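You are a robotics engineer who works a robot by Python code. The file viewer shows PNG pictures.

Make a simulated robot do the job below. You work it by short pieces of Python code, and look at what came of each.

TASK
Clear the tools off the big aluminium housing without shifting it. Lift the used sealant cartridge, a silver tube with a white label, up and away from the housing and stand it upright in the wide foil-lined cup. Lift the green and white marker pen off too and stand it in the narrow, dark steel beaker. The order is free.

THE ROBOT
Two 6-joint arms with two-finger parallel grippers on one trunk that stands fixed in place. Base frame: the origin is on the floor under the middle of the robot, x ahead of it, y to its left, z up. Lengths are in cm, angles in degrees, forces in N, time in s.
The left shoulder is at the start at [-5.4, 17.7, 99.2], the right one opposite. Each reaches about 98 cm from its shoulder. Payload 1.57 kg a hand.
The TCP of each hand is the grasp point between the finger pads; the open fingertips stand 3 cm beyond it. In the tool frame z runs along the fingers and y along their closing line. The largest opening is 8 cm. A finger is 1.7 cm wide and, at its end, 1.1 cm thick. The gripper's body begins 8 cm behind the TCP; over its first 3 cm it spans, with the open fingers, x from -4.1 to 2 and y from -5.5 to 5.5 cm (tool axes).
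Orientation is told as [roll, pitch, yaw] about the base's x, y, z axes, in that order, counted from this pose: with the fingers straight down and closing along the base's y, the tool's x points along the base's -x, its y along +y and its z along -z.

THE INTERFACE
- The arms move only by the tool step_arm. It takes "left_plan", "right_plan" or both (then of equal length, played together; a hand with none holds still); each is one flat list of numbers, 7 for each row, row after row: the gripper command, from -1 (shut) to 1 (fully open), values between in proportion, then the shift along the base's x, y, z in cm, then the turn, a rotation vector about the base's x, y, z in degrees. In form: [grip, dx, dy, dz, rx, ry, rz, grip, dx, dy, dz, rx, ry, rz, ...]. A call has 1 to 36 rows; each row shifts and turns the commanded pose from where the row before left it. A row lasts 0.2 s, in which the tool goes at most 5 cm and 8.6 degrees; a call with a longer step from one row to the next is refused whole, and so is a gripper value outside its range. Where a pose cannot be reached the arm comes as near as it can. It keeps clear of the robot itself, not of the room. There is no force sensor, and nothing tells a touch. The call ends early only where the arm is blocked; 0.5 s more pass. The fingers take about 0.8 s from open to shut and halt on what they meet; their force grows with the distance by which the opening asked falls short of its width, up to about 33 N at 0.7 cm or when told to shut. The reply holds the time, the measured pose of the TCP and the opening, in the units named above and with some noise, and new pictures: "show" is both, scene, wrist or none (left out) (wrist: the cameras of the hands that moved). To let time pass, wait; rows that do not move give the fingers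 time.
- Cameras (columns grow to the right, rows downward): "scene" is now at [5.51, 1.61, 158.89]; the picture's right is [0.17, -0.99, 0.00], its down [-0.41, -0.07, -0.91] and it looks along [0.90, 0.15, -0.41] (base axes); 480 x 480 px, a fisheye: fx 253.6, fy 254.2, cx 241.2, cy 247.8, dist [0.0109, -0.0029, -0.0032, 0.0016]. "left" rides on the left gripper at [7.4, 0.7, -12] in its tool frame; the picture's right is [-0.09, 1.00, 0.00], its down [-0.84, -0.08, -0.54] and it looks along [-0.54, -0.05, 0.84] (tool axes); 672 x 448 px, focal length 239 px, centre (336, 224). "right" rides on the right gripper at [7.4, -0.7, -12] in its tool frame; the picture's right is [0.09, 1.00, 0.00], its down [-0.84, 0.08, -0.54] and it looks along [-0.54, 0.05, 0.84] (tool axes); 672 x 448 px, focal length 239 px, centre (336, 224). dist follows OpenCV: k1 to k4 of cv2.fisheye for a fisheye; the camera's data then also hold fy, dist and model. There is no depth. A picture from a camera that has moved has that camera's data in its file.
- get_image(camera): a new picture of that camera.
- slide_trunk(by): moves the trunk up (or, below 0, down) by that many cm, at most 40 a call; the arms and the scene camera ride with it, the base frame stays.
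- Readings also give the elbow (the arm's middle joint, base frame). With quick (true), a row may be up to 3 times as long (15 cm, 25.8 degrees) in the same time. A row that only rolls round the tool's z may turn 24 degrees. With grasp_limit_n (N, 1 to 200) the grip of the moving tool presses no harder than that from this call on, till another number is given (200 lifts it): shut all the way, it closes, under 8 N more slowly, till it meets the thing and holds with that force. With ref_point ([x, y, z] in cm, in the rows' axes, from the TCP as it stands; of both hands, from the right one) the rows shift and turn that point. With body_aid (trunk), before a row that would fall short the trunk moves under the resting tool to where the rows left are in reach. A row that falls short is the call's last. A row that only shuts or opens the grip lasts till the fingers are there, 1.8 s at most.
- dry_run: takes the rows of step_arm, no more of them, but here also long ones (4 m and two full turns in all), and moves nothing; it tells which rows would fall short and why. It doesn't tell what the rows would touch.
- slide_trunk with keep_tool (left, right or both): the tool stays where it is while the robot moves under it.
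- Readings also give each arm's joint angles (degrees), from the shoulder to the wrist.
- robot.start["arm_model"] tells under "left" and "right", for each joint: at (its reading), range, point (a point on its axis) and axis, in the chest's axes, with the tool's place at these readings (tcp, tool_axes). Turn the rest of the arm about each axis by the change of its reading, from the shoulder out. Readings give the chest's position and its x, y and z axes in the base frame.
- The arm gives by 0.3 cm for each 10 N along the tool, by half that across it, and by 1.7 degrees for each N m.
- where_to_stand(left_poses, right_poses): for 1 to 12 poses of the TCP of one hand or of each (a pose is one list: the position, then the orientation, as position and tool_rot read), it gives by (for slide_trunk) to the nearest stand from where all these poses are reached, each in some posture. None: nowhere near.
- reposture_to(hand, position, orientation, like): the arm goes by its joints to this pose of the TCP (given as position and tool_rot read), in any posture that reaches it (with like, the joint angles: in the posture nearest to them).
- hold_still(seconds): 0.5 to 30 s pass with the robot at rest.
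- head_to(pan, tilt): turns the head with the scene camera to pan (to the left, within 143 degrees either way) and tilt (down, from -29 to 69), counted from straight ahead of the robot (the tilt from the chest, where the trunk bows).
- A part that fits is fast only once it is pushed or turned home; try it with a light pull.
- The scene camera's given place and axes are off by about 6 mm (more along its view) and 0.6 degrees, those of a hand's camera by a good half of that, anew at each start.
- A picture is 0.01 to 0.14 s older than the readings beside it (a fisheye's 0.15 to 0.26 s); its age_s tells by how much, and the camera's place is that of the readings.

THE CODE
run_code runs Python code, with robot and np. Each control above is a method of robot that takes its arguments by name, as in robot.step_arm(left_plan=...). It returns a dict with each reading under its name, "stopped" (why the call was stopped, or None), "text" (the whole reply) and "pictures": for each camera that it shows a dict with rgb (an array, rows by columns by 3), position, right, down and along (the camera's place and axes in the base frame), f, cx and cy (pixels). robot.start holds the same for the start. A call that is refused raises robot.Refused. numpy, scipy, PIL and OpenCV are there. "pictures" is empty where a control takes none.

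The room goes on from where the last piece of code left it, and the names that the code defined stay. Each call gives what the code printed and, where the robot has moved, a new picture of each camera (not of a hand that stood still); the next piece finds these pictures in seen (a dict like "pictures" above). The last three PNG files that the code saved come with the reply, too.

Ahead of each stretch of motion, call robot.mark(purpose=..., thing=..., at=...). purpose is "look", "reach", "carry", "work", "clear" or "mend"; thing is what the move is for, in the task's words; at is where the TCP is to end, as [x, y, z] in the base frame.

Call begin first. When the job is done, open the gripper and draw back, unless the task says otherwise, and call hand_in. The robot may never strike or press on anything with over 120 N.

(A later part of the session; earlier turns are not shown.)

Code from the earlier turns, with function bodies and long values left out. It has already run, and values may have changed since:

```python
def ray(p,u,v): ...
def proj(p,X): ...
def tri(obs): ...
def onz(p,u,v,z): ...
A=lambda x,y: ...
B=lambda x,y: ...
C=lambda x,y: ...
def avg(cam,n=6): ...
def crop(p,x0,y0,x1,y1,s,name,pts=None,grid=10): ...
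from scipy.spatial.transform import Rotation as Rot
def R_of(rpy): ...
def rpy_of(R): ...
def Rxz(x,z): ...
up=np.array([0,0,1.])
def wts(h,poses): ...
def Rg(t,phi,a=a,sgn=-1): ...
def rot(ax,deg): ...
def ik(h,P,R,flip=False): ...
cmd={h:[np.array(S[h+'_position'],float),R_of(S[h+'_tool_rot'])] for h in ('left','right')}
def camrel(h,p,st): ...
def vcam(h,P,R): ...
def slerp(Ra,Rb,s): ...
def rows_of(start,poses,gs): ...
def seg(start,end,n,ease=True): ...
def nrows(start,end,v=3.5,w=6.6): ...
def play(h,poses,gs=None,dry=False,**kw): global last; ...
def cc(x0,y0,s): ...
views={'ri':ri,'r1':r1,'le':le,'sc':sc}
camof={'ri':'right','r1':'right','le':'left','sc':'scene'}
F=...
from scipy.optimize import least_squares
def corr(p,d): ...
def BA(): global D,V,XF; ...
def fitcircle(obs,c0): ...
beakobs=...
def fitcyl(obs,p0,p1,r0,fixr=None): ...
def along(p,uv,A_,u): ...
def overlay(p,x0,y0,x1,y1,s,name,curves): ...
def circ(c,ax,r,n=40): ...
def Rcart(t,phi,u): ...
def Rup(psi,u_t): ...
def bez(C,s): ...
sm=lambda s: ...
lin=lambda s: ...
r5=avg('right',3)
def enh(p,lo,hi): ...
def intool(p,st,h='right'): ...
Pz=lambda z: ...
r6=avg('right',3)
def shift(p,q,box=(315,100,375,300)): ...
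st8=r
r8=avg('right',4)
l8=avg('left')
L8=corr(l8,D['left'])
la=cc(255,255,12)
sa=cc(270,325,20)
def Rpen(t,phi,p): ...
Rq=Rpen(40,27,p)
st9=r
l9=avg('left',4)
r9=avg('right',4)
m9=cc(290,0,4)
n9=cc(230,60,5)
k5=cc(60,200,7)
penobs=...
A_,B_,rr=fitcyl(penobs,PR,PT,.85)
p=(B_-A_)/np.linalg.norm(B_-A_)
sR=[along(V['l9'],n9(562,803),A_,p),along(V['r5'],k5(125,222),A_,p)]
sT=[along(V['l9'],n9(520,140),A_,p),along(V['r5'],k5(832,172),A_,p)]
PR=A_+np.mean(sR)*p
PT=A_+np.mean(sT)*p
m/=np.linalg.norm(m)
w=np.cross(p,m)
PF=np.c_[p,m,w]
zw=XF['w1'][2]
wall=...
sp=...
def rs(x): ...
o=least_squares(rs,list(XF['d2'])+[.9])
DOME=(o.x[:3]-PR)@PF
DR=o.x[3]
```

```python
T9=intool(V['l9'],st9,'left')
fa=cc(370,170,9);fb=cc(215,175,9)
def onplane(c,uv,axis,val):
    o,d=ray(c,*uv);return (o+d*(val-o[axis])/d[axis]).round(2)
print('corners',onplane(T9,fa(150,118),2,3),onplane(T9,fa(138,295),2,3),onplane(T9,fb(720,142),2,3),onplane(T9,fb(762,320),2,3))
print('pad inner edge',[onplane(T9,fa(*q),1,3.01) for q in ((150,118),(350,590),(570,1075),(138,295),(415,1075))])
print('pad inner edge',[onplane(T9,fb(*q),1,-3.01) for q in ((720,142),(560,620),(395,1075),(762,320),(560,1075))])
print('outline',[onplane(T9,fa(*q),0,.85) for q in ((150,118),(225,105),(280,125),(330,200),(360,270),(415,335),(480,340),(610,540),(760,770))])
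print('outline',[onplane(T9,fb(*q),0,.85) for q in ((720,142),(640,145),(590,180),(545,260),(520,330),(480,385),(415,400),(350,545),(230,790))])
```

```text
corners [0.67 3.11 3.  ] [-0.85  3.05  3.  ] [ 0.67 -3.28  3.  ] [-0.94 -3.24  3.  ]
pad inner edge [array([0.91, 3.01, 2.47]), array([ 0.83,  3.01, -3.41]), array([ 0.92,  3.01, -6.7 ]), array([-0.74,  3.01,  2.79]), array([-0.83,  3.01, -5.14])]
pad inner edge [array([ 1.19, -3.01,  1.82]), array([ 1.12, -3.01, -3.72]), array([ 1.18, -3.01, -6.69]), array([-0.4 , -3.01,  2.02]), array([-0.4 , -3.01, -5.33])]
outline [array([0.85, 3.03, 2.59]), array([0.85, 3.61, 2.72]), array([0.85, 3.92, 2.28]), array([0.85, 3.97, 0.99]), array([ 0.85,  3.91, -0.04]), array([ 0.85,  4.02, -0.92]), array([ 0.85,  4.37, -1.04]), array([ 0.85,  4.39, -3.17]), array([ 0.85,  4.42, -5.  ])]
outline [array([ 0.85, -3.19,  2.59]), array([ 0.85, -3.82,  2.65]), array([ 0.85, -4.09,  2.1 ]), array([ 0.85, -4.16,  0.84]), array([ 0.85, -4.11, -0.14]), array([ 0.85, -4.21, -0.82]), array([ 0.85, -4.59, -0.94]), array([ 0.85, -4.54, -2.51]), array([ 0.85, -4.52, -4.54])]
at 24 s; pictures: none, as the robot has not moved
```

```python
TIP=2.65;YC=-0.09
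prof=[(0,0),(.35,0),(.7,0),(.95,-.15),(1.05,-.4)]+[(1.05,-z) for z in np.arange(.7,3.5,.3)]+[(1.4,-z) for z in np.arange(3.6,8,.5)]+[(0,-z) for z in np.arange(.3,4,.3)]
def fingers(g):
    return np.array([(x,sg*(g/2+y),z) for sg in (1,-1) for y,z in prof for x in np.linspace(-.85,.85,5)])
WL=((wall-PR)@PF)[::-1]
def clear(X):
    dm=(np.interp(X[:,0],WL[:,0],WL[:,1])-X[:,1])*.95;dw=X[:,2]-np.interp(X[:,0],WL[:,0],WL[:,2])
    cw=np.where((dm>0)&(dw>0),np.hypot(dm,dw),np.maximum(dm,dw)).min()
    cd=(np.linalg.norm(X-DOME,axis=1)-DR).min()
    fl=np.interp(X[:,0],[0,3,5,6.5,8,10],[-2.2,-2,-1.8,-1.6,-1.4,-1.1]);fl=np.where(X[:,1]>-1.3,np.maximum(fl,np.interp(X[:,0],[4,5,8],[-1.7,-1.2,-1.0])),fl)
    cf=(X[:,2]-fl).min()
    cr=(np.hypot(X[:,0]-3.1,np.maximum(0,X[:,2]-(-1.0+.18*X[:,1])))-.2).min()
    return cw,cd,cf,cr
def grasp(sv,t,phi,Dp,off,beta=0):
    R=rot(w,beta)@Rpen(t,phi,p);tt=np.radians(t)
    e=R[:,2]*np.cos(tt)-R[:,0]*np.sin(tt)
    vert=PR+sv*p+Dp*e+off*R[:,1]
    return vert-R@np.array([-.85,YC,TIP]),R,vert-R@np.array([-.85,0,0])
print('tool y . m',Rq[:,1]@m)
out=[]
for t in (35,40,45,50):
  for phi in (16,19,22,25,28,31):
    for sv in np.arange(4,8.1,.25):
      for g in (2.2,2.4):
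        for off in (-.1,0,.1):
            P,R,tipc=grasp(sv,t,phi,.55,off);d=ik('left',P,R)[1]
            if d>64.8: continue
            c=np.min([clear((tipc+fingers(gg)@R.T-PR)@PF) for gg in (g,1.65)],0)
            cp=g/2-.82-abs(off)
            out.append((min(c.min(),cp),t,phi,sv,g,off,d,*c,cp))
out=np.array(sorted(out,reverse=True));print(out[:25])
for sv in np.arange(4,8.1,.25): print(out[out[:,3]==sv][0])
```

```text
tool y . m -0.8909784926084838
[[ 0.17 45.   19.    5.    2.2   0.1  64.6   0.17  0.36  0.18  1.22  0.18]
 [ 0.16 45.   19.    5.25  2.2   0.   64.8   0.16  0.25  0.17  1.41  0.28]
 [ 0.16 50.   19.    5.25  2.2   0.1  64.3   0.17  0.23  0.16  1.26  0.18]
 [ 0.16 45.   19.    5.25  2.2   0.1  64.7   0.25  0.2   0.16  1.4   0.18]
 [ 0.15 45.   19.    5.25  2.4   0.1  64.7   0.16  0.15  0.24  1.39  0.28]
 [ 0.15 35.   28.    4.5   2.2   0.1  63.6   0.15  0.28  0.2   0.8   0.18]
 [ 0.14 40.   22.    4.75  2.2   0.1  64.4   0.14  0.38  0.23  1.05  0.18]
 [ 0.14 45.   31.    4.5   2.2   0.1  61.9   0.15  0.4   0.14  0.52  0.18]
 [ 0.14 35.   31.    4.5   2.2   0.1  63.    0.19  0.21  0.14  0.74  0.18]
 [ 0.14 40.   31.    4.5   2.2   0.1  62.3   0.17  0.31  0.14  0.63  0.18]
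 [ 0.14 45.   25.    4.75  2.2   0.1  63.2   0.16  0.39  0.14  0.87  0.18]
 [ 0.14 40.   25.    4.75  2.2   0.1  63.7   0.17  0.32  0.14  0.98  0.18]
 [ 0.14 35.   25.    4.75  2.2   0.1  64.5   0.19  0.25  0.14  1.07  0.18]
 [ 0.14 40.   22.    5.    2.4   0.1  64.6   0.14  0.19  0.2   1.23  0.28]
 [ 0.14 50.   25.    4.75  2.2   0.1  62.8   0.14  0.45  0.14  0.76  0.18]
 [ 0.13 45.   22.    4.75  2.2   0.1  63.8   0.13  0.45  0.23  0.96  0.18]
 [ 0.13 50.   19.    5.5   2.2   0.   64.5   0.17  0.13  0.15  1.44  0.28]
 [ 0.13 40.   28.    4.5   2.2   0.1  62.9   0.13  0.38  0.2   0.71  0.18]
 [ 0.13 50.   31.    4.5   2.2   0.1  61.6   0.13  0.49  0.14  0.41  0.18]
 [ 0.12 35.   28.    4.75  2.2   0.   63.9   0.14  0.21  0.12  1.03  0.28]
 [ 0.12 40.   28.    4.75  2.2   0.   63.2   0.13  0.3   0.12  0.92  0.28]
 [ 0.12 50.   22.    5.5   2.2  -0.1  64.    0.15  0.13  0.12  1.36  0.18]
 [ 0.12 50.   22.    5.25  2.4   0.1  63.7   0.16  0.12  0.19  1.15  0.28]
 [ 0.12 45.   22.    5.    2.4   0.1  64.    0.12  0.26  0.2   1.12  0.28]
 [ 0.12 40.   22.    5.    2.2   0.   64.6   0.14  0.3   0.12  1.26  0.28]]
[ 0.02 35.   31.    4.    2.2   0.1  62.6   0.02  0.45  0.39  0.34  0.18]
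[ 0.1  35.   31.    4.25  2.2   0.1  62.8   0.1   0.32  0.27  0.53  0.18]
[ 0.15 35.   28.    4.5   2.2   0.1  63.6   0.15  0.28  0.2   0.8   0.18]
[ 0.14 40.   22.    4.75  2.2   0.1  64.4   0.14  0.38  0.23  1.05  0.18]
[ 0.17 45.   19.    5.    2.2   0.1  64.6   0.17  0.36  0.18  1.22  0.18]
[ 0.16 45.   19.    5.25  2.2   0.   64.8   0.16  0.25  0.17  1.41  0.28]
[ 0.13 50.   19.    5.5   2.2   0.   64.5   0.17  0.13  0.15  1.44  0.28]
[ 0.   50.   19.    5.75  2.2  -0.1  64.7   0.17  0.    0.17  1.61  0.18]
[-0.16 45.   22.    6.    2.2  -0.1  64.7   0.35 -0.16  0.09  1.87  0.18]
[-0.22 50.   22.    6.25  2.2  -0.1  64.5   0.4  -0.22  0.07  1.84  0.18]
[-0.2  50.   22.    6.5   2.2  -0.1  64.6   0.47 -0.2   0.06  2.    0.18]
[-0.15 50.   22.    6.75  2.2  -0.1  64.8   0.55 -0.15  0.04  2.16  0.18]
[-0.05 45.   25.    7.    2.2  -0.1  64.8   0.69 -0.05 -0.03  2.48  0.18]
[-0.05 50.   25.    7.25  2.2  -0.1  64.6   0.75  0.04 -0.05  2.33  0.18]
[-0.07 50.   25.    7.5   2.2  -0.1  64.7   0.83  0.18 -0.07  2.47  0.18]
[-0.13 50.   25.    7.75  2.2   0.   64.8   1.01  0.29 -0.13  2.62  0.28]
[-0.18 50.   28.    8.    2.4  -0.1  64.5   0.96  0.35 -0.18  2.65  0.28]
at 24 s; pictures: none, as the robot has not moved
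```

```python
Pq,Rq,tipc=grasp(5.0,45,20,.55,.15)
print(Pq,ik('left',Pq,Rq),clear((tipc+fingers(2.25)@Rq.T-PR)@PF))
Pn=Pq-3.0*Rq[:,2]+[0,0,.15]
ps=seg(cmd['left'],(Pn,Rq),6);gs=[.2,-.15,-.4375,-.4375,-.4375,-.4375]
print(play('left',ps+seg(ps[-1],(Pq,Rq),3),gs+[gs[-1]]*3,dry=True))
robot.mark(purpose='reach',thing='marker pen',at=[float(x) for x in Pq])
r=play('left',ps,gs);st10=r
l10=avg('left',4);r10=avg('right',4);L10=corr(l10,D['left'])
crop(l10,270,90,420,290,6,'a.png');crop(enh(l8,0,200),215,175,315,295,9,'b.png');crop(r10,90,140,220,215,9,'c.png')
```

```text
[80.44 -6.25 81.72] (array([ -9.7,  71.5,  97.4,  35.7,  42.3, 103.1]), np.float64(64.3)) (np.float64(0.21248870349674626), np.float64(0.3091726425951681), np.float64(0.24709337582752533), np.float64(1.1778482690818757))
every row is in reach
stopped None | pos [78.7  -4.66 83.84] err [-0.01  0.06  0.06] rot err [-0.24 -0.06 -0.22] gap 2.27 q [-8.8, 63.7, 0.0, 102.0, 37.0, 42.9, 101.6] chest [-8.33, -0.01, 99.67]
at 26 s; pictures: scene, left, a.png, b.png, c.png
```

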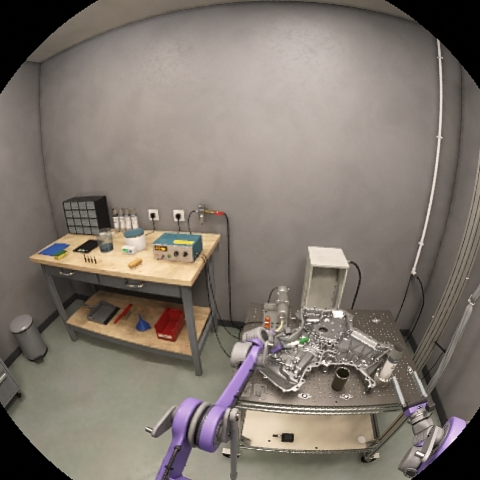

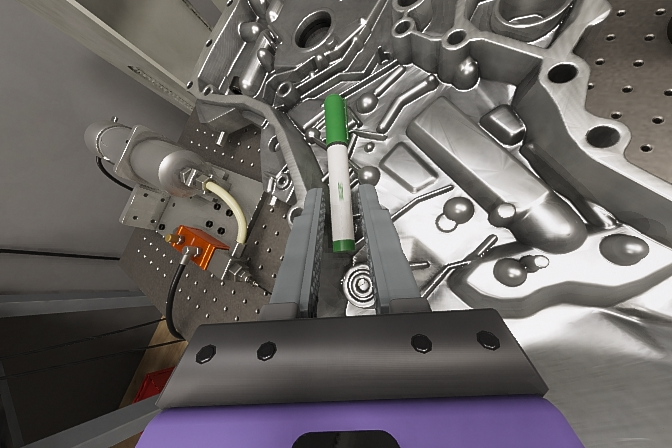

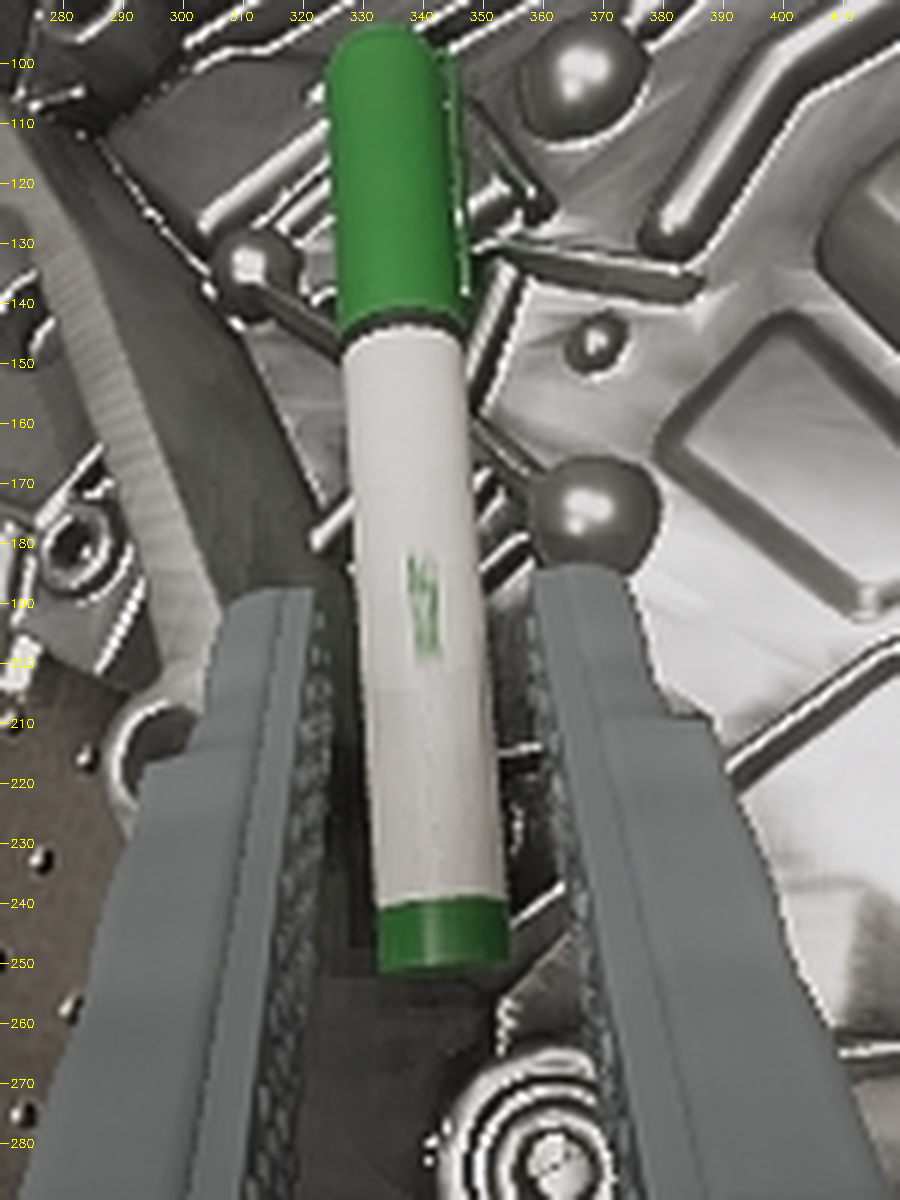

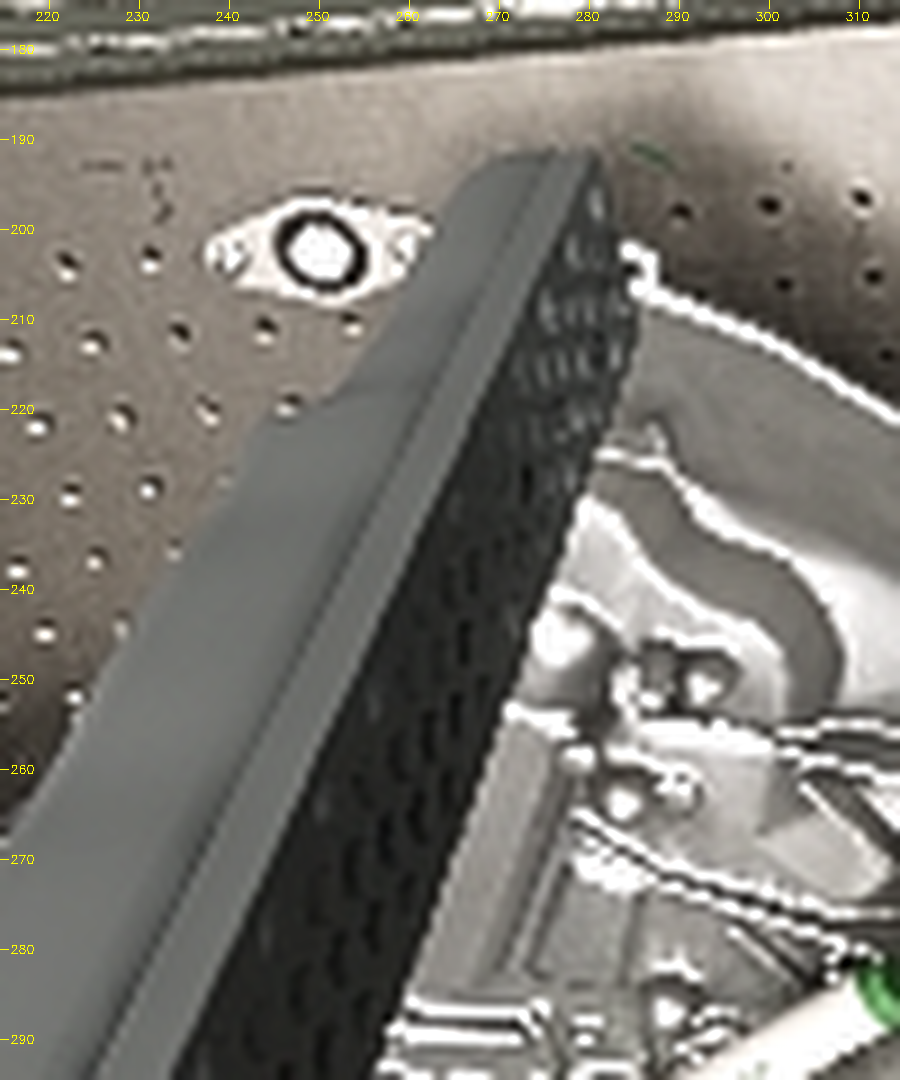

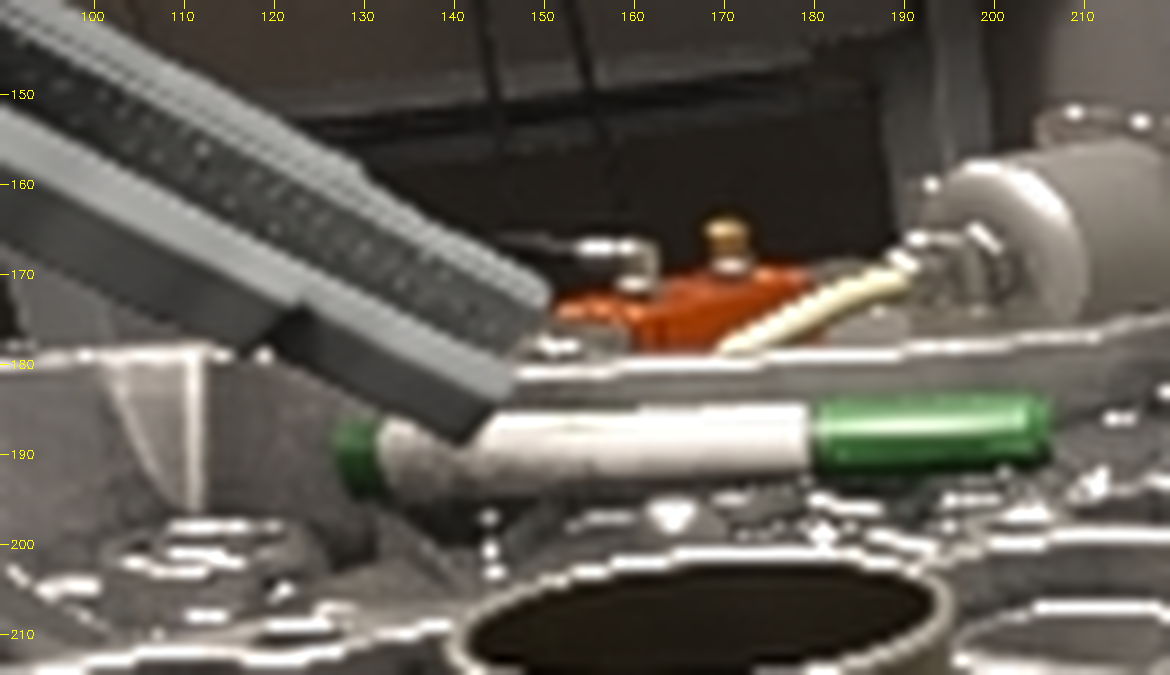

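```python
ga=cc(270,90,6);T10=intool(L10,st10,'left')
def shifted(c,dy): q=dict(c);q['position']=c['position']+np.array([0,dy,0]);return q
T8=intool(L8,st8,'left')
print('near top corner',tri([(shifted(T10,-2.27/2),*ga(535,567)),(shifted(T9,-6.02/2),*fa(150,118)),(shifted(T8,-7.98/2),*cc(390,170,9)(97,104))]))
print('far top corner',tri([(shifted(T10,2.27/2),*ga(313,589)),(shifted(T9,6.02/2),*fb(720,142)),(shifted(T8,7.98/2),*fb(595,150))]))
print('near bottom',tri([(shifted(T9,-6.02/2),*fa(138,295)),(shifted(T8,-7.98/2),*cc(390,170,9)(83,290)),(shifted(T10,-2.27/2),*ga(527,680))]))
R10=corr(r10,D['right']);rb=cc(90,140,9)
print('far top corner by right cam',tri([(T10,*ga(313,589)),(intool(R10,st10,'left'),*rb(549,305))]))
print('near top corner by right cam',tri([(T10,*ga(535,567)),(intool(R10,st10,'left'),*rb(514,375))]))
Rm=R_of(st10['left_tool_rot']);Pm=np.array(st10['left_position'])
def box(sg,g,tip):
    y0,y1=YC+sg*g/2,YC+sg*(g/2+1.0)
    return [[Pm+Rm@np.array(q) for q in ((x,y,-4),(x,y,tip),(-x,y,tip),(-x,y,-4))] for x in (.85,) for y in (y0,y1)]
overlay(R10,90,140,220,215,9,'c.png',box(1,2.27,2.65)+box(-1,2.27,2.65)+[[PR+w*.81,PT+w*.81],[PR-w*.81,PT-w*.81]])
# pen's lateral place in the tool frame from this view
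for (qa,qb) in (((343,360),(466,360)),((357,560),(482,560)),((378,890),(505,890))):
    uv=(np.array(ga(*qa))+ga(*qb))/2;o,d=ray(L10,*uv);s_=np.linalg.lstsq(np.c_[p,-d],o-PR,rcond=None)[0];X=o+d*s_[1]
    print(s_[0].round(2),'seen',Rm.T@(X-Pm),'model',Rm.T@(PR+p*s_[0]-Pm))
```

```text
near top corner (array([0.84, 0.16, 2.82]), [0.08, 0.13, 0.07])
far top corner (array([ 0.71, -0.15,  3.09]), [0.06, 0.16, 0.1])
near bottom (array([-0.3 , -0.02,  2.17]), [0.13, 0.07, 0.13])
far top corner by right cam (array([ 0.86, -1.18,  2.78]), [0.04, 0.04])
near top corner by right cam (array([0.83, 1.4 , 2.69]), [0.16, 0.16])
8.61 seen [ 1.94 -0.06  7.99] model [ 1.94 -0.17  7.99]
5.61 seen [-0.17 -0.04  5.86] model [-0.17 -0.16  5.86]
1.07 seen [-3.36 -0.06  2.63] model [-3.36 -0.15  2.63]
at 26 s; pictures: c.png
```

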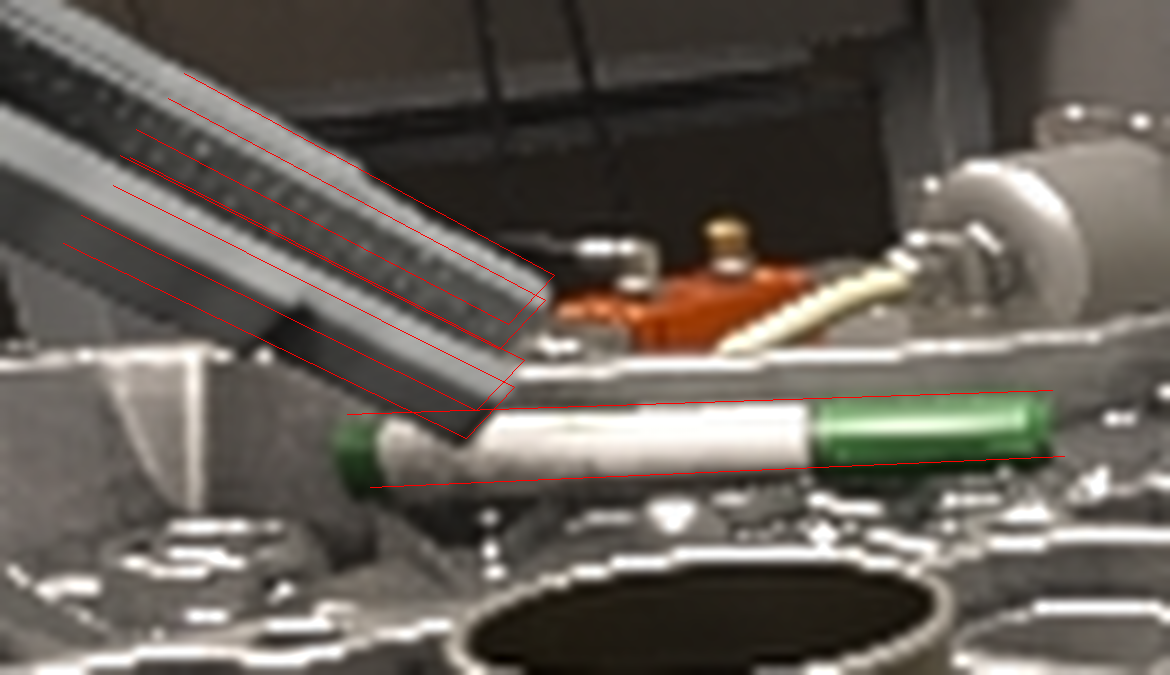

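```python
Pf=Pq+[0,0,.05]
P_=cmd['left'][0]
ps=[(P_+(Pf-P_)*s,Rq) for s in (.25,.55,.8,.94,1)]
r=play('left',ps);st11=r
l11=avg('left',3);r11=avg('right',4);L11=corr(l11,D['left']);R11=corr(r11,D['right'])
Rm=R_of(r['left_tool_rot']);Pm=np.array(r['left_position'])
print(clear((Pm+Rm@np.array([0,-.05,2.75])+fingers(2.27)@Rm.T-PR)@PF))
crop(l11,270,90,420,300,5,'a.png');crop(r11,100,150,220,215,10,'c.png')
```

```text
stopped None | pos [80.31 -6.26 81.81] err [-0.13 -0.01  0.04] rot err [-0.24 -0.06 -0.32] gap 2.28 q [-9.7, 71.2, 0.0, 97.6, 36.1, 42.4, 102.7] chest [-8.39, 0.01, 99.66]
(np.float64(0.33998371159997837), np.float64(0.2782378065300203), np.float64(0.25850172867694143), np.float64(1.2159365020994204))
at 27 s; pictures: scene, left, a.png, c.png
```

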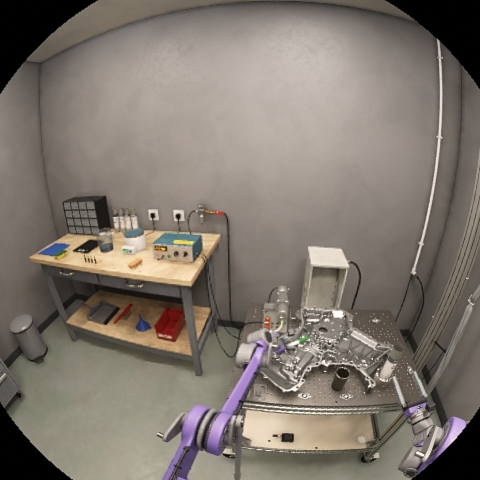

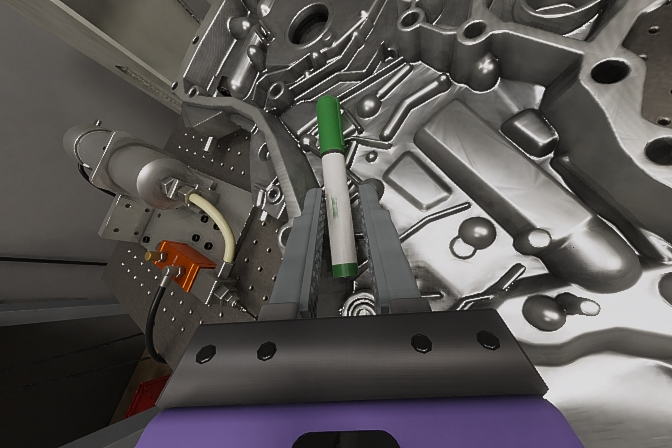

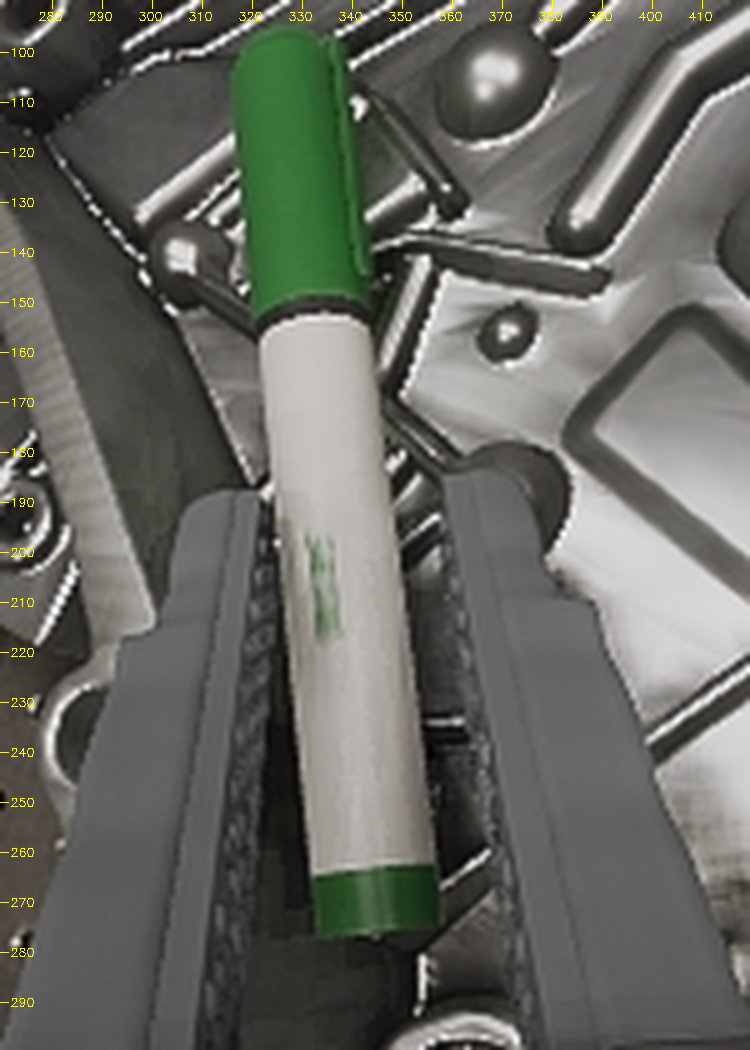

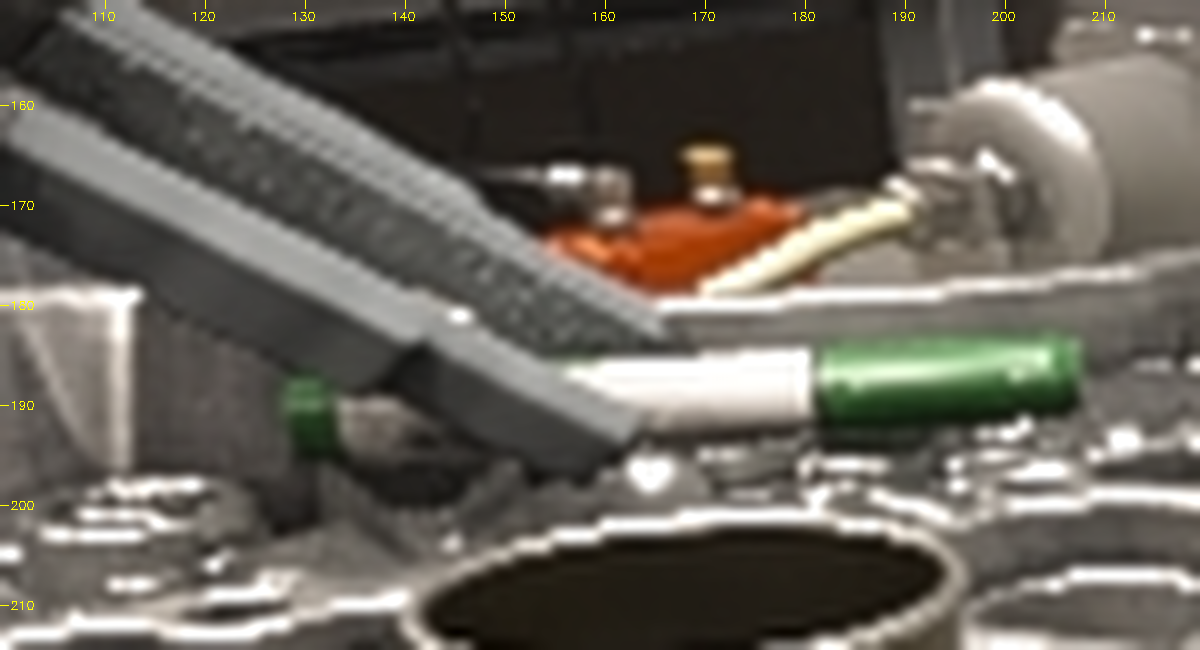

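```python
r=play('left',[tuple(cmd['left'])],[-1.],grasp_limit_n=14);st12=r
l12=avg('left',3);r12=avg('right',4);L12=corr(l12,D['left']);R12=corr(r12,D['right'])
crop(l12,270,90,420,300,5,'a.png');crop(r12,100,150,220,215,10,'c.png')
```

```text
stopped None | pos [80.36 -6.31 81.84] err [-0.08 -0.06  0.07] rot err [-0.24 -0.06  0.28] gap 1.63 q [-9.8, 71.2, 0.0, 97.6, 35.8, 42.1, 103.4] chest [-8.37, -0.01, 99.67]
at 28 s; pictures: scene, left, a.png, c.png
```

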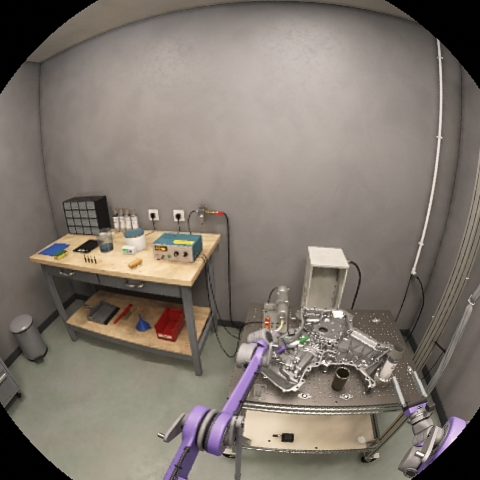

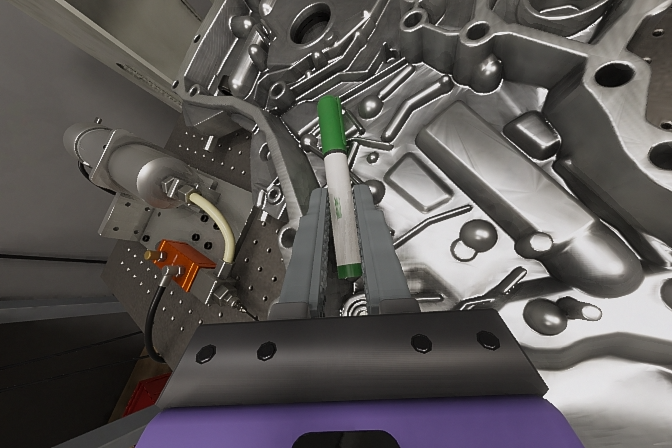

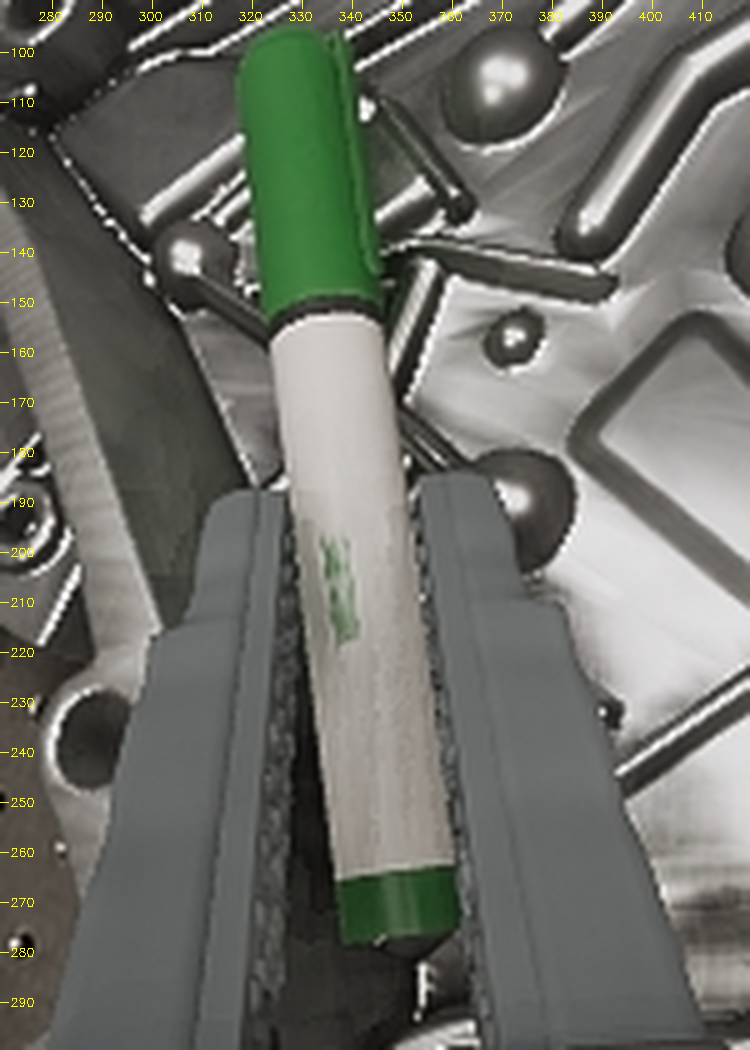

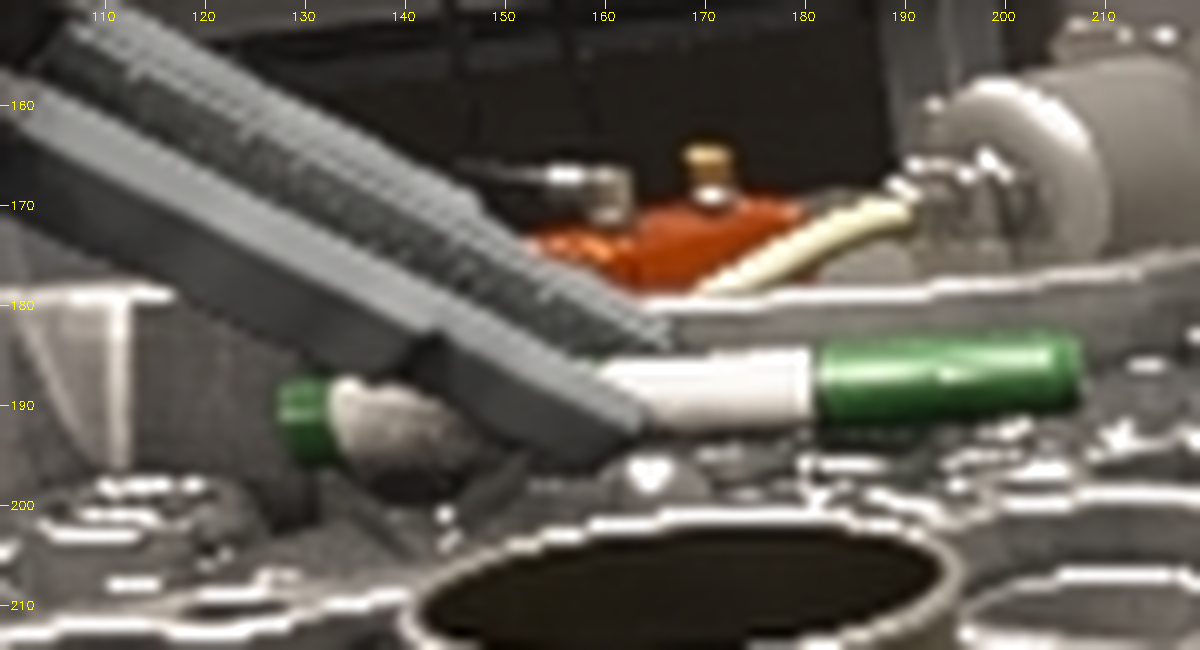

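```python
BK=np.array([63.95,-25.93,84.9])
e_=Rq[:,2]*np.cos(np.radians(45))-Rq[:,0]*np.sin(np.radians(45))
dl=-e_*3.5-Rq[:,2]*1.5
P_=cmd['left'][0];ps=[(P_+dl*s,Rq) for s in (.1,.3,.62,1)]
print(dl,play('left',ps,dry=True))
robot.mark(purpose='carry',thing='marker pen',at=[float(BK[0]-1.5),float(BK[1]+1),87.])
r=play('left',ps);st13=r
l13=avg('left',3);r13=avg('right',4);L13=corr(l13,D['left']);R13=corr(r13,D['right'])
crop(l13,270,90,420,300,5,'a.png');crop(r13,90,130,220,205,9,'c.png')
```

```text
[-1.97  0.28  4.24] every row is in reach
stopped None | pos [78.26 -5.88 85.97] err [-0.21  0.09 -0.04] rot err [-0.19  0.17 -0.02] gap 1.63 q [-9.9, 61.2, 0.0, 100.7, 35.6, 42.1, 103.6] chest [-8.38, -0.01, 99.66]
at 29 s; pictures: scene, left, a.png, c.png
```

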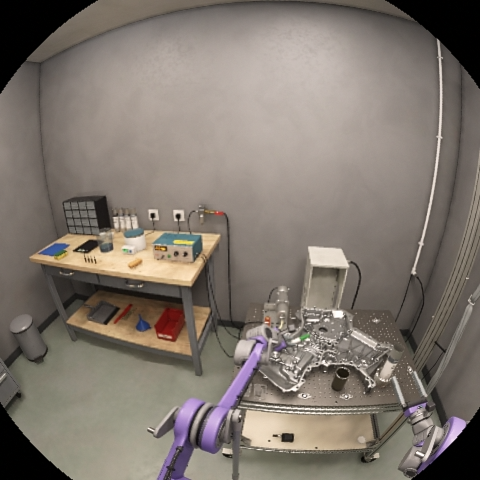

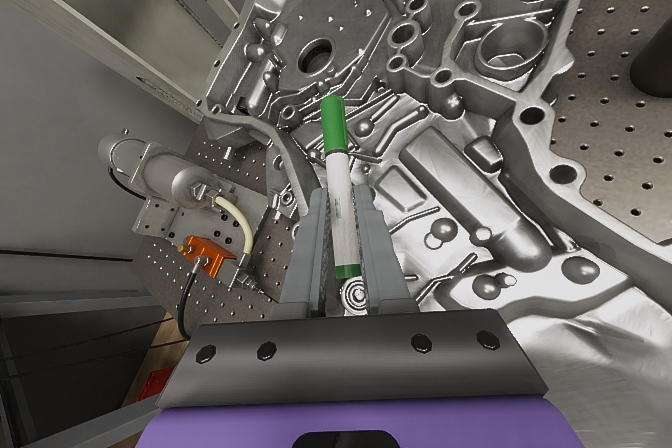

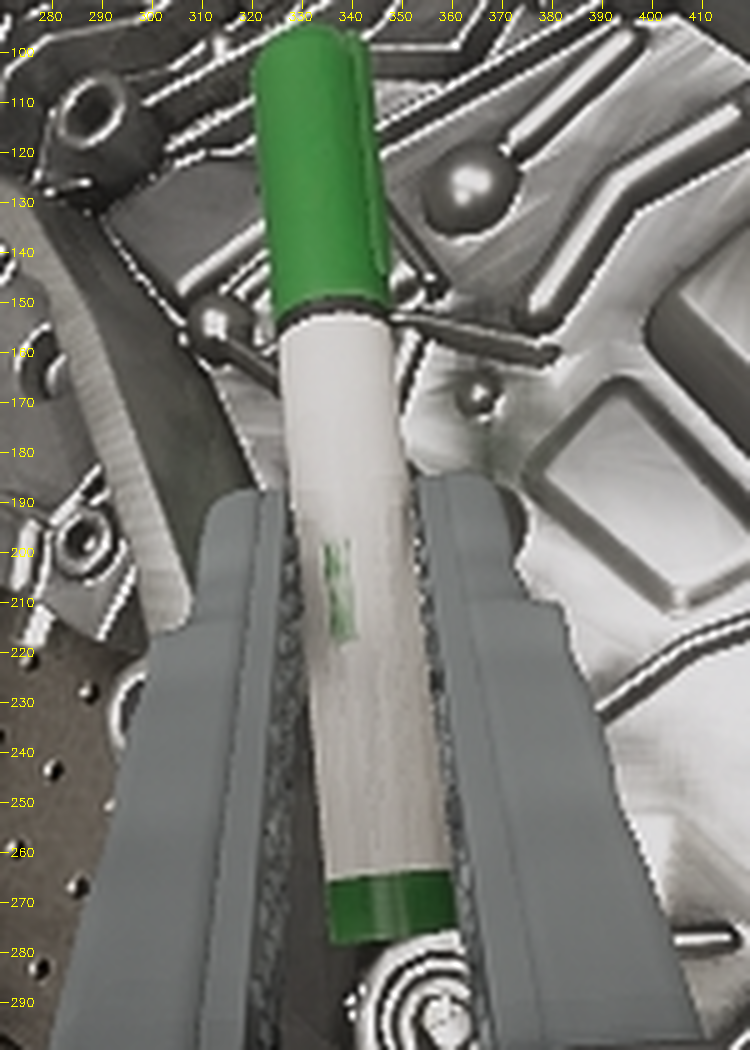

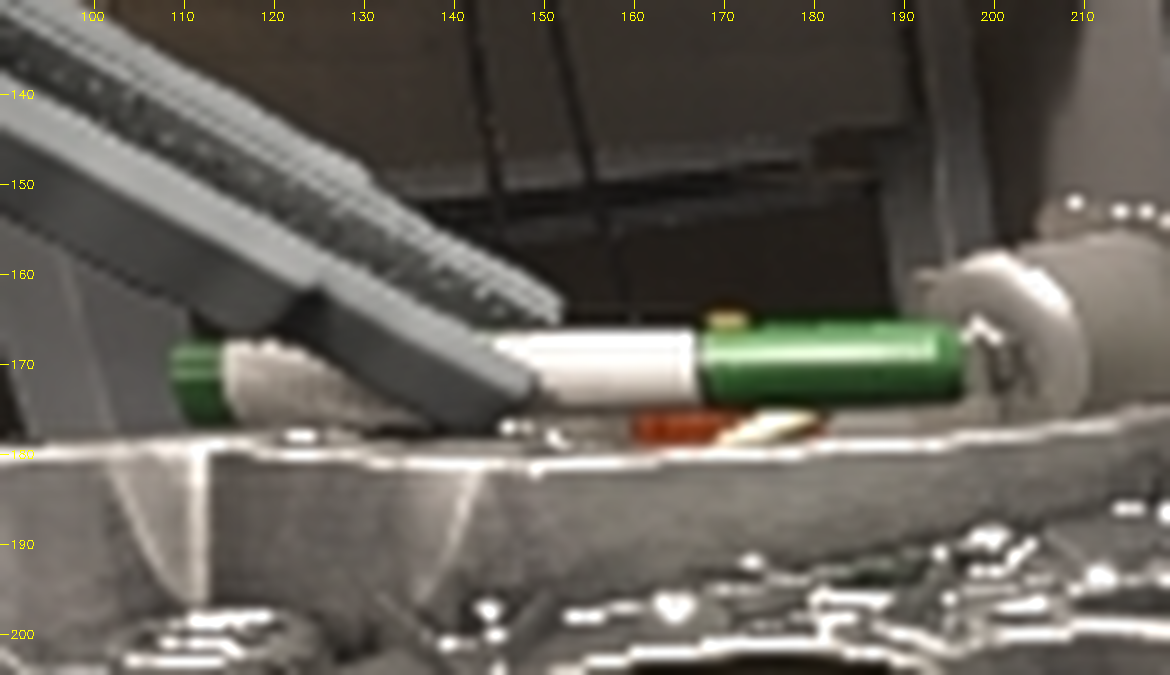

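```python
qa=cc(270,90,5);qb=cc(90,130,9)
TL=intool(L13,st13,'left');TR=intool(R13,st13,'left')
ob=[(TL,[qa(*q) for q in ((279,345),(290,470),(311,700),(328,875),(391,330),(406,460),(436,700),(452,865))]),(TR,[qb(*q) for q in ((235,342),(520,333),(685,329),(240,425),(560,409),(685,404))])]
Rm=R_of(st12['left_tool_rot']);Pm=np.array(st12['left_position'])
A_,B_,rr=fitcyl(ob,Rm.T@(PR-Pm),Rm.T@(PT-Pm),.82);p_t=(B_-A_)/np.linalg.norm(B_-A_)
sR=[along(TL,qa(397,925),A_,p_t),along(TR,qb(180,383),A_,p_t)];sT=[along(TL,qa(303,45),A_,p_t),along(TR,qb(962,358),A_,p_t)]
print(A_,B_,rr,p_t,sR,sT)
tip_t=A_+p_t*np.mean(sT);rear_t=A_+p_t*np.mean(sR)
def Rdown(psi,p_t):
    h=np.array([np.cos(np.radians(psi)),np.sin(np.radians(psi)),0])
    w_t=np.array([0,0,1.])-p_t*p_t[2];w_t/=np.linalg.norm(w_t)
    return np.c_[-up,h,np.cross(-up,h)]@np.c_[p_t,w_t,np.cross(p_t,w_t)].T
for psi in (-50,-40,-30,-20):
    R=Rdown(psi,p_t);print(psi,np.degrees(Rot.from_matrix(R@Rq.T).magnitude()),ik('left',BK+[0,0,2]-R@tip_t,R),ik('left',BK+[0,0,-8]-R@tip_t,R))
PSI=-30;Rb=Rdown(PSI,p_t);hb=np.array([np.cos(np.radians(PSI)),np.sin(np.radians(PSI)),0])
Ph=BK+hb*.5+[0,0,1.8]-Rb@tip_t
P_,R_=cmd['left'];N=21;ps=[]
for i in range(1,N+1):
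    s=i/N;e=.4*s+.6*sm(s)
    P=bez([P_,P_+[-3,0,7],Ph+[3,5,5],Ph+[0,0,3.5],Ph],e)
    k=(s-.04)/.88;R=slerp(R_,Rb,.65*lin(k)+.35*sm(k));ps.append((P,R))
    print(i,P,'tip',P+R@tip_t,'rear',P+R@rear_t,ik('left',P,R))
rows=np.array(rows_of(cmd['left'],ps,[-1]*N)).reshape(-1,7);print(np.linalg.norm(rows[:,1:4],axis=1).max(),np.linalg.norm(rows[:,4:],axis=1).max())
print(play('left',ps+seg(ps[-1],(Ph-[0,0,10],Rb),4),dry=True))
```

```text
res px [-0.1  0.1  0.1  0.  -0.  -0.   0.4 -0.1 -0.2 -0.2 -0.3 -0.1 -0.3 -0.2]
[-4.14  0.37 -1.16] [ 5.45 -0.1   8.33] 0.834531565252154 [ 0.71 -0.03  0.7 ] [np.float64(0.49), np.float64(-0.02)] [np.float64(13.99), np.float64(13.61)]
-50 162.24217278927523 (array([-28.4,  39.3,  99.8,  18.9,  41.8, -35.5]), np.float64(57.1)) (array([-27.8,  46.8, 112.7,  19.6,  42. , -36.4]), np.float64(55.4))
-40 155.51565670696957 (array([-31.1,  38. , 101.2,   5.6,  38.4, -16.6]), np.float64(56.2)) (array([-30.5,  45.7, 114.3,   6.4,  38.5, -17.6]), np.float64(54.5))
-30 148.89422673834503 (array([-34. ,  37.9, 101.7,  -9.5,  38.1,   4.1]), np.float64(56.1)) (array([-33.3,  45.6, 114.8,  -8.6,  38. ,   3. ]), np.float64(54.4))
-20 142.4114977525529 (array([-36.8,  39.1, 101.3, -23.5,  40.9,  23.7]), np.float64(56.5)) (array([-36. ,  46.7, 114.2, -22.7,  40.6,  22.6]), np.float64(54.9))
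1 [78.17 -6.01 86.66] tip [ 83.88 -14.39  85.16] rear [76.83 -2.83 84.43] (array([ -9.9,  60.4, 100.1,  35.4,  42.2, 102.6]), np.float64(62.1))
2 [77.72 -6.2  87.53] tip [ 82.93 -14.84  85.73] rear [76.69 -2.8  85.45] (array([-10.2,  58.9,  99.7,  34.8,  42.5,  97.4]), np.float64(61.9))
3 [77.08 -6.6  88.59] tip [ 81.73 -15.48  86.42] rear [76.41 -3.   86.72] (array([-10.7,  57. ,  99.4,  33.8,  42.7,  91.8]), np.float64(61.6))
4 [76.26 -7.28 89.82] tip [ 80.28 -16.32  87.17] rear [75.99 -3.5  88.22] (array([-11.4,  54.8,  99. ,  32.4,  42.8,  86. ]), np.float64(61.2))
5 [75.24 -8.25 91.16] tip [ 78.61 -17.39  87.96] rear [75.41 -4.35 89.88] (array([-12.5,  52.3,  98.6,  30.6,  42.7,  80.1]), np.float64(60.7))
6 [74.05 -9.52 92.56] tip [ 76.77 -18.63  88.72] rear [74.67 -5.56 91.67] (array([-14. ,  49.7,  98.2,  28.2,  42.4,  74.3]), np.float64(60.2))
7 [ 72.73 -11.05  93.95] tip [ 74.82 -20.    89.41] rear [73.79 -7.1  93.49] (array([-15.7,  47.2,  97.7,  25.4,  41.9,  68.6]), np.float64(59.7))
8 [ 71.33 -12.77  95.27] tip [ 72.83 -21.43  89.99] rear [72.82 -8.94 95.29] (array([-17.8,  44.8,  97.2,  22.2,  41.4,  63.1]), np.float64(59.3))
9 [ 69.9  -14.61  96.46] tip [ 70.91 -22.82  90.42] rear [ 71.77 -10.98  96.97] (array([-20. ,  42.8,  96.6,  18.6,  40.9,  57.9]), np.float64(58.9))
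10 [ 68.52 -16.46  97.46] tip [ 69.12 -24.11  90.67] rear [ 70.71 -13.13  98.47] (array([-22.3,  41.2,  96.1,  14.8,  40.4,  52.9]), np.float64(58.6))
11 [ 67.22 -18.25  98.24] tip [ 67.54 -25.22  90.73] rear [ 69.66 -15.3   99.74] (array([-24.5,  39.9,  95.7,  10.8,  40. ,  47.8]), np.float64(58.3))
12 [ 66.06 -19.9   98.77] tip [ 66.23 -26.1   90.61] rear [ 68.67 -17.39 100.73] (array([-26.6,  39. ,  95.6,   7. ,  39.7,  42.8]), np.float64(58.2))
13 [ 65.06 -21.34  99.06] tip [ 65.21 -26.72  90.34] rear [ 67.76 -19.33 101.42] (array([-28.5,  38.5,  95.7,   3.4,  39.4,  37.6]), np.float64(58.0))
14 [ 64.24 -22.55  99.12] tip [ 64.49 -27.09  89.94] rear [ 66.95 -21.06 101.83] (array([-30.1,  38.2,  96. ,   0.2,  39.3,  32.3]), np.float64(57.8))
15 [ 63.61 -23.51  98.98] tip [ 64.06 -27.22  89.44] rear [ 66.25 -22.54 101.98] (array([-31.4,  38.1,  96.6,  -2.5,  39.1,  26.8]), np.float64(57.6))
16 [ 63.15 -24.22  98.7 ] tip [ 63.88 -27.15  88.91] rear [ 65.67 -23.76 101.92] (array([-32.4,  38.2,  97.4,  -4.8,  38.9,  21.2]), np.float64(57.4))
17 [ 62.83 -24.71  98.31] tip [ 63.9  -26.93  88.36] rear [ 65.19 -24.72 101.68] (array([-33.1,  38.3,  98.3,  -6.7,  38.7,  15.7]), np.float64(57.2))
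18 [ 62.64 -25.02  97.87] tip [ 64.07 -26.61  87.85] rear [ 64.8  -25.45 101.35] (array([-33.6,  38.4,  99.3,  -8.1,  38.4,  10.4]), np.float64(56.9))
19 [ 62.54 -25.19  97.44] tip [ 64.33 -26.24  87.4 ] rear [ 64.5  -25.99 100.96] (array([-33.9,  38.6, 100.2,  -9.2,  38.1,   5.5]), np.float64(56.7))
20 [ 62.49 -25.26  97.04] tip [ 64.39 -26.16  87.02] rear [ 64.39 -26.16 100.58] (array([-33.9,  38.8, 100.9,  -9.5,  38.1,   4. ]), np.float64(56.6))
21 [ 62.48 -25.28  96.73] tip [ 64.38 -26.18  86.7 ] rear [ 64.38 -26.18 100.27] (array([-33.9,  38.9, 101.3,  -9.5,  38.1,   4. ]), np.float64(56.5))
2.607261031243153 9.454161875405582
every row is in reach
at 29 s; pictures: scene
```

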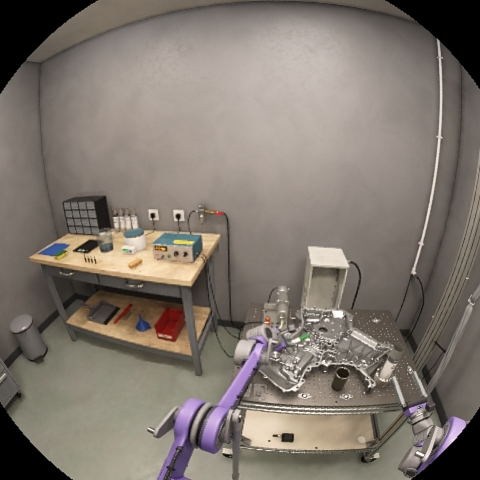

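```python
PSI=-25;Rb=Rdown(PSI,p_t);hb=np.array([np.cos(np.radians(PSI)),np.sin(np.radians(PSI)),0])
Ph=BK+hb*.5+[0,0,1.8]-Rb@tip_t
P_,R_=cmd['left'];N=24;ps=[]
for i in range(1,N+1):
    s=i/N;e=.4*s+.6*sm(s)
    P=bez([P_,P_+[-3,0,7],Ph+[3,5,5],Ph+[0,0,3.5],Ph],e)
    k=(s-.03)/.92;R=slerp(R_,Rb,.65*lin(k)+.35*sm(k));ps.append((P,R))
rows=np.array(rows_of(cmd['left'],ps,[-1]*N)).reshape(-1,7);print(np.linalg.norm(rows[:,4:],axis=1).max(),play('left',ps,dry=True))
robot.mark(purpose='carry',thing='marker pen',at=[float(x) for x in Ph-[0,0,9.6]])
r=play('left',ps);st14=r
l14=avg('left',3);r14=avg('right',4);L14=corr(l14,D['left']);R14=corr(r14,D['right'])
Rm=R_of(r['left_tool_rot']);Pm=np.array(r['left_position'])
cur=[circ(BK,up,2.59),circ(Pm+Rm@tip_t,Rm@p_t,.85),circ(Pm+Rm@rear_t,Rm@p_t,.85)]
overlay(L14,260,0,420,300,4,'a.png',cur);overlay(R14,60,40,260,300,4,'b.png',cur)
```

```text
7.745672536010314 every row is in reach
stopped None | pos [ 62.48 -25.4   96.79] err [0.05 0.01 0.06] rot err [0.09 0.17 0.34] gap 1.62 q [-35.4, 39.5, 0.0, 100.9, -16.9, 39.3, 14.4] chest [-8.35, -0.01, 99.67]
at 34 s; pictures: scene, left, a.png, b.png
```

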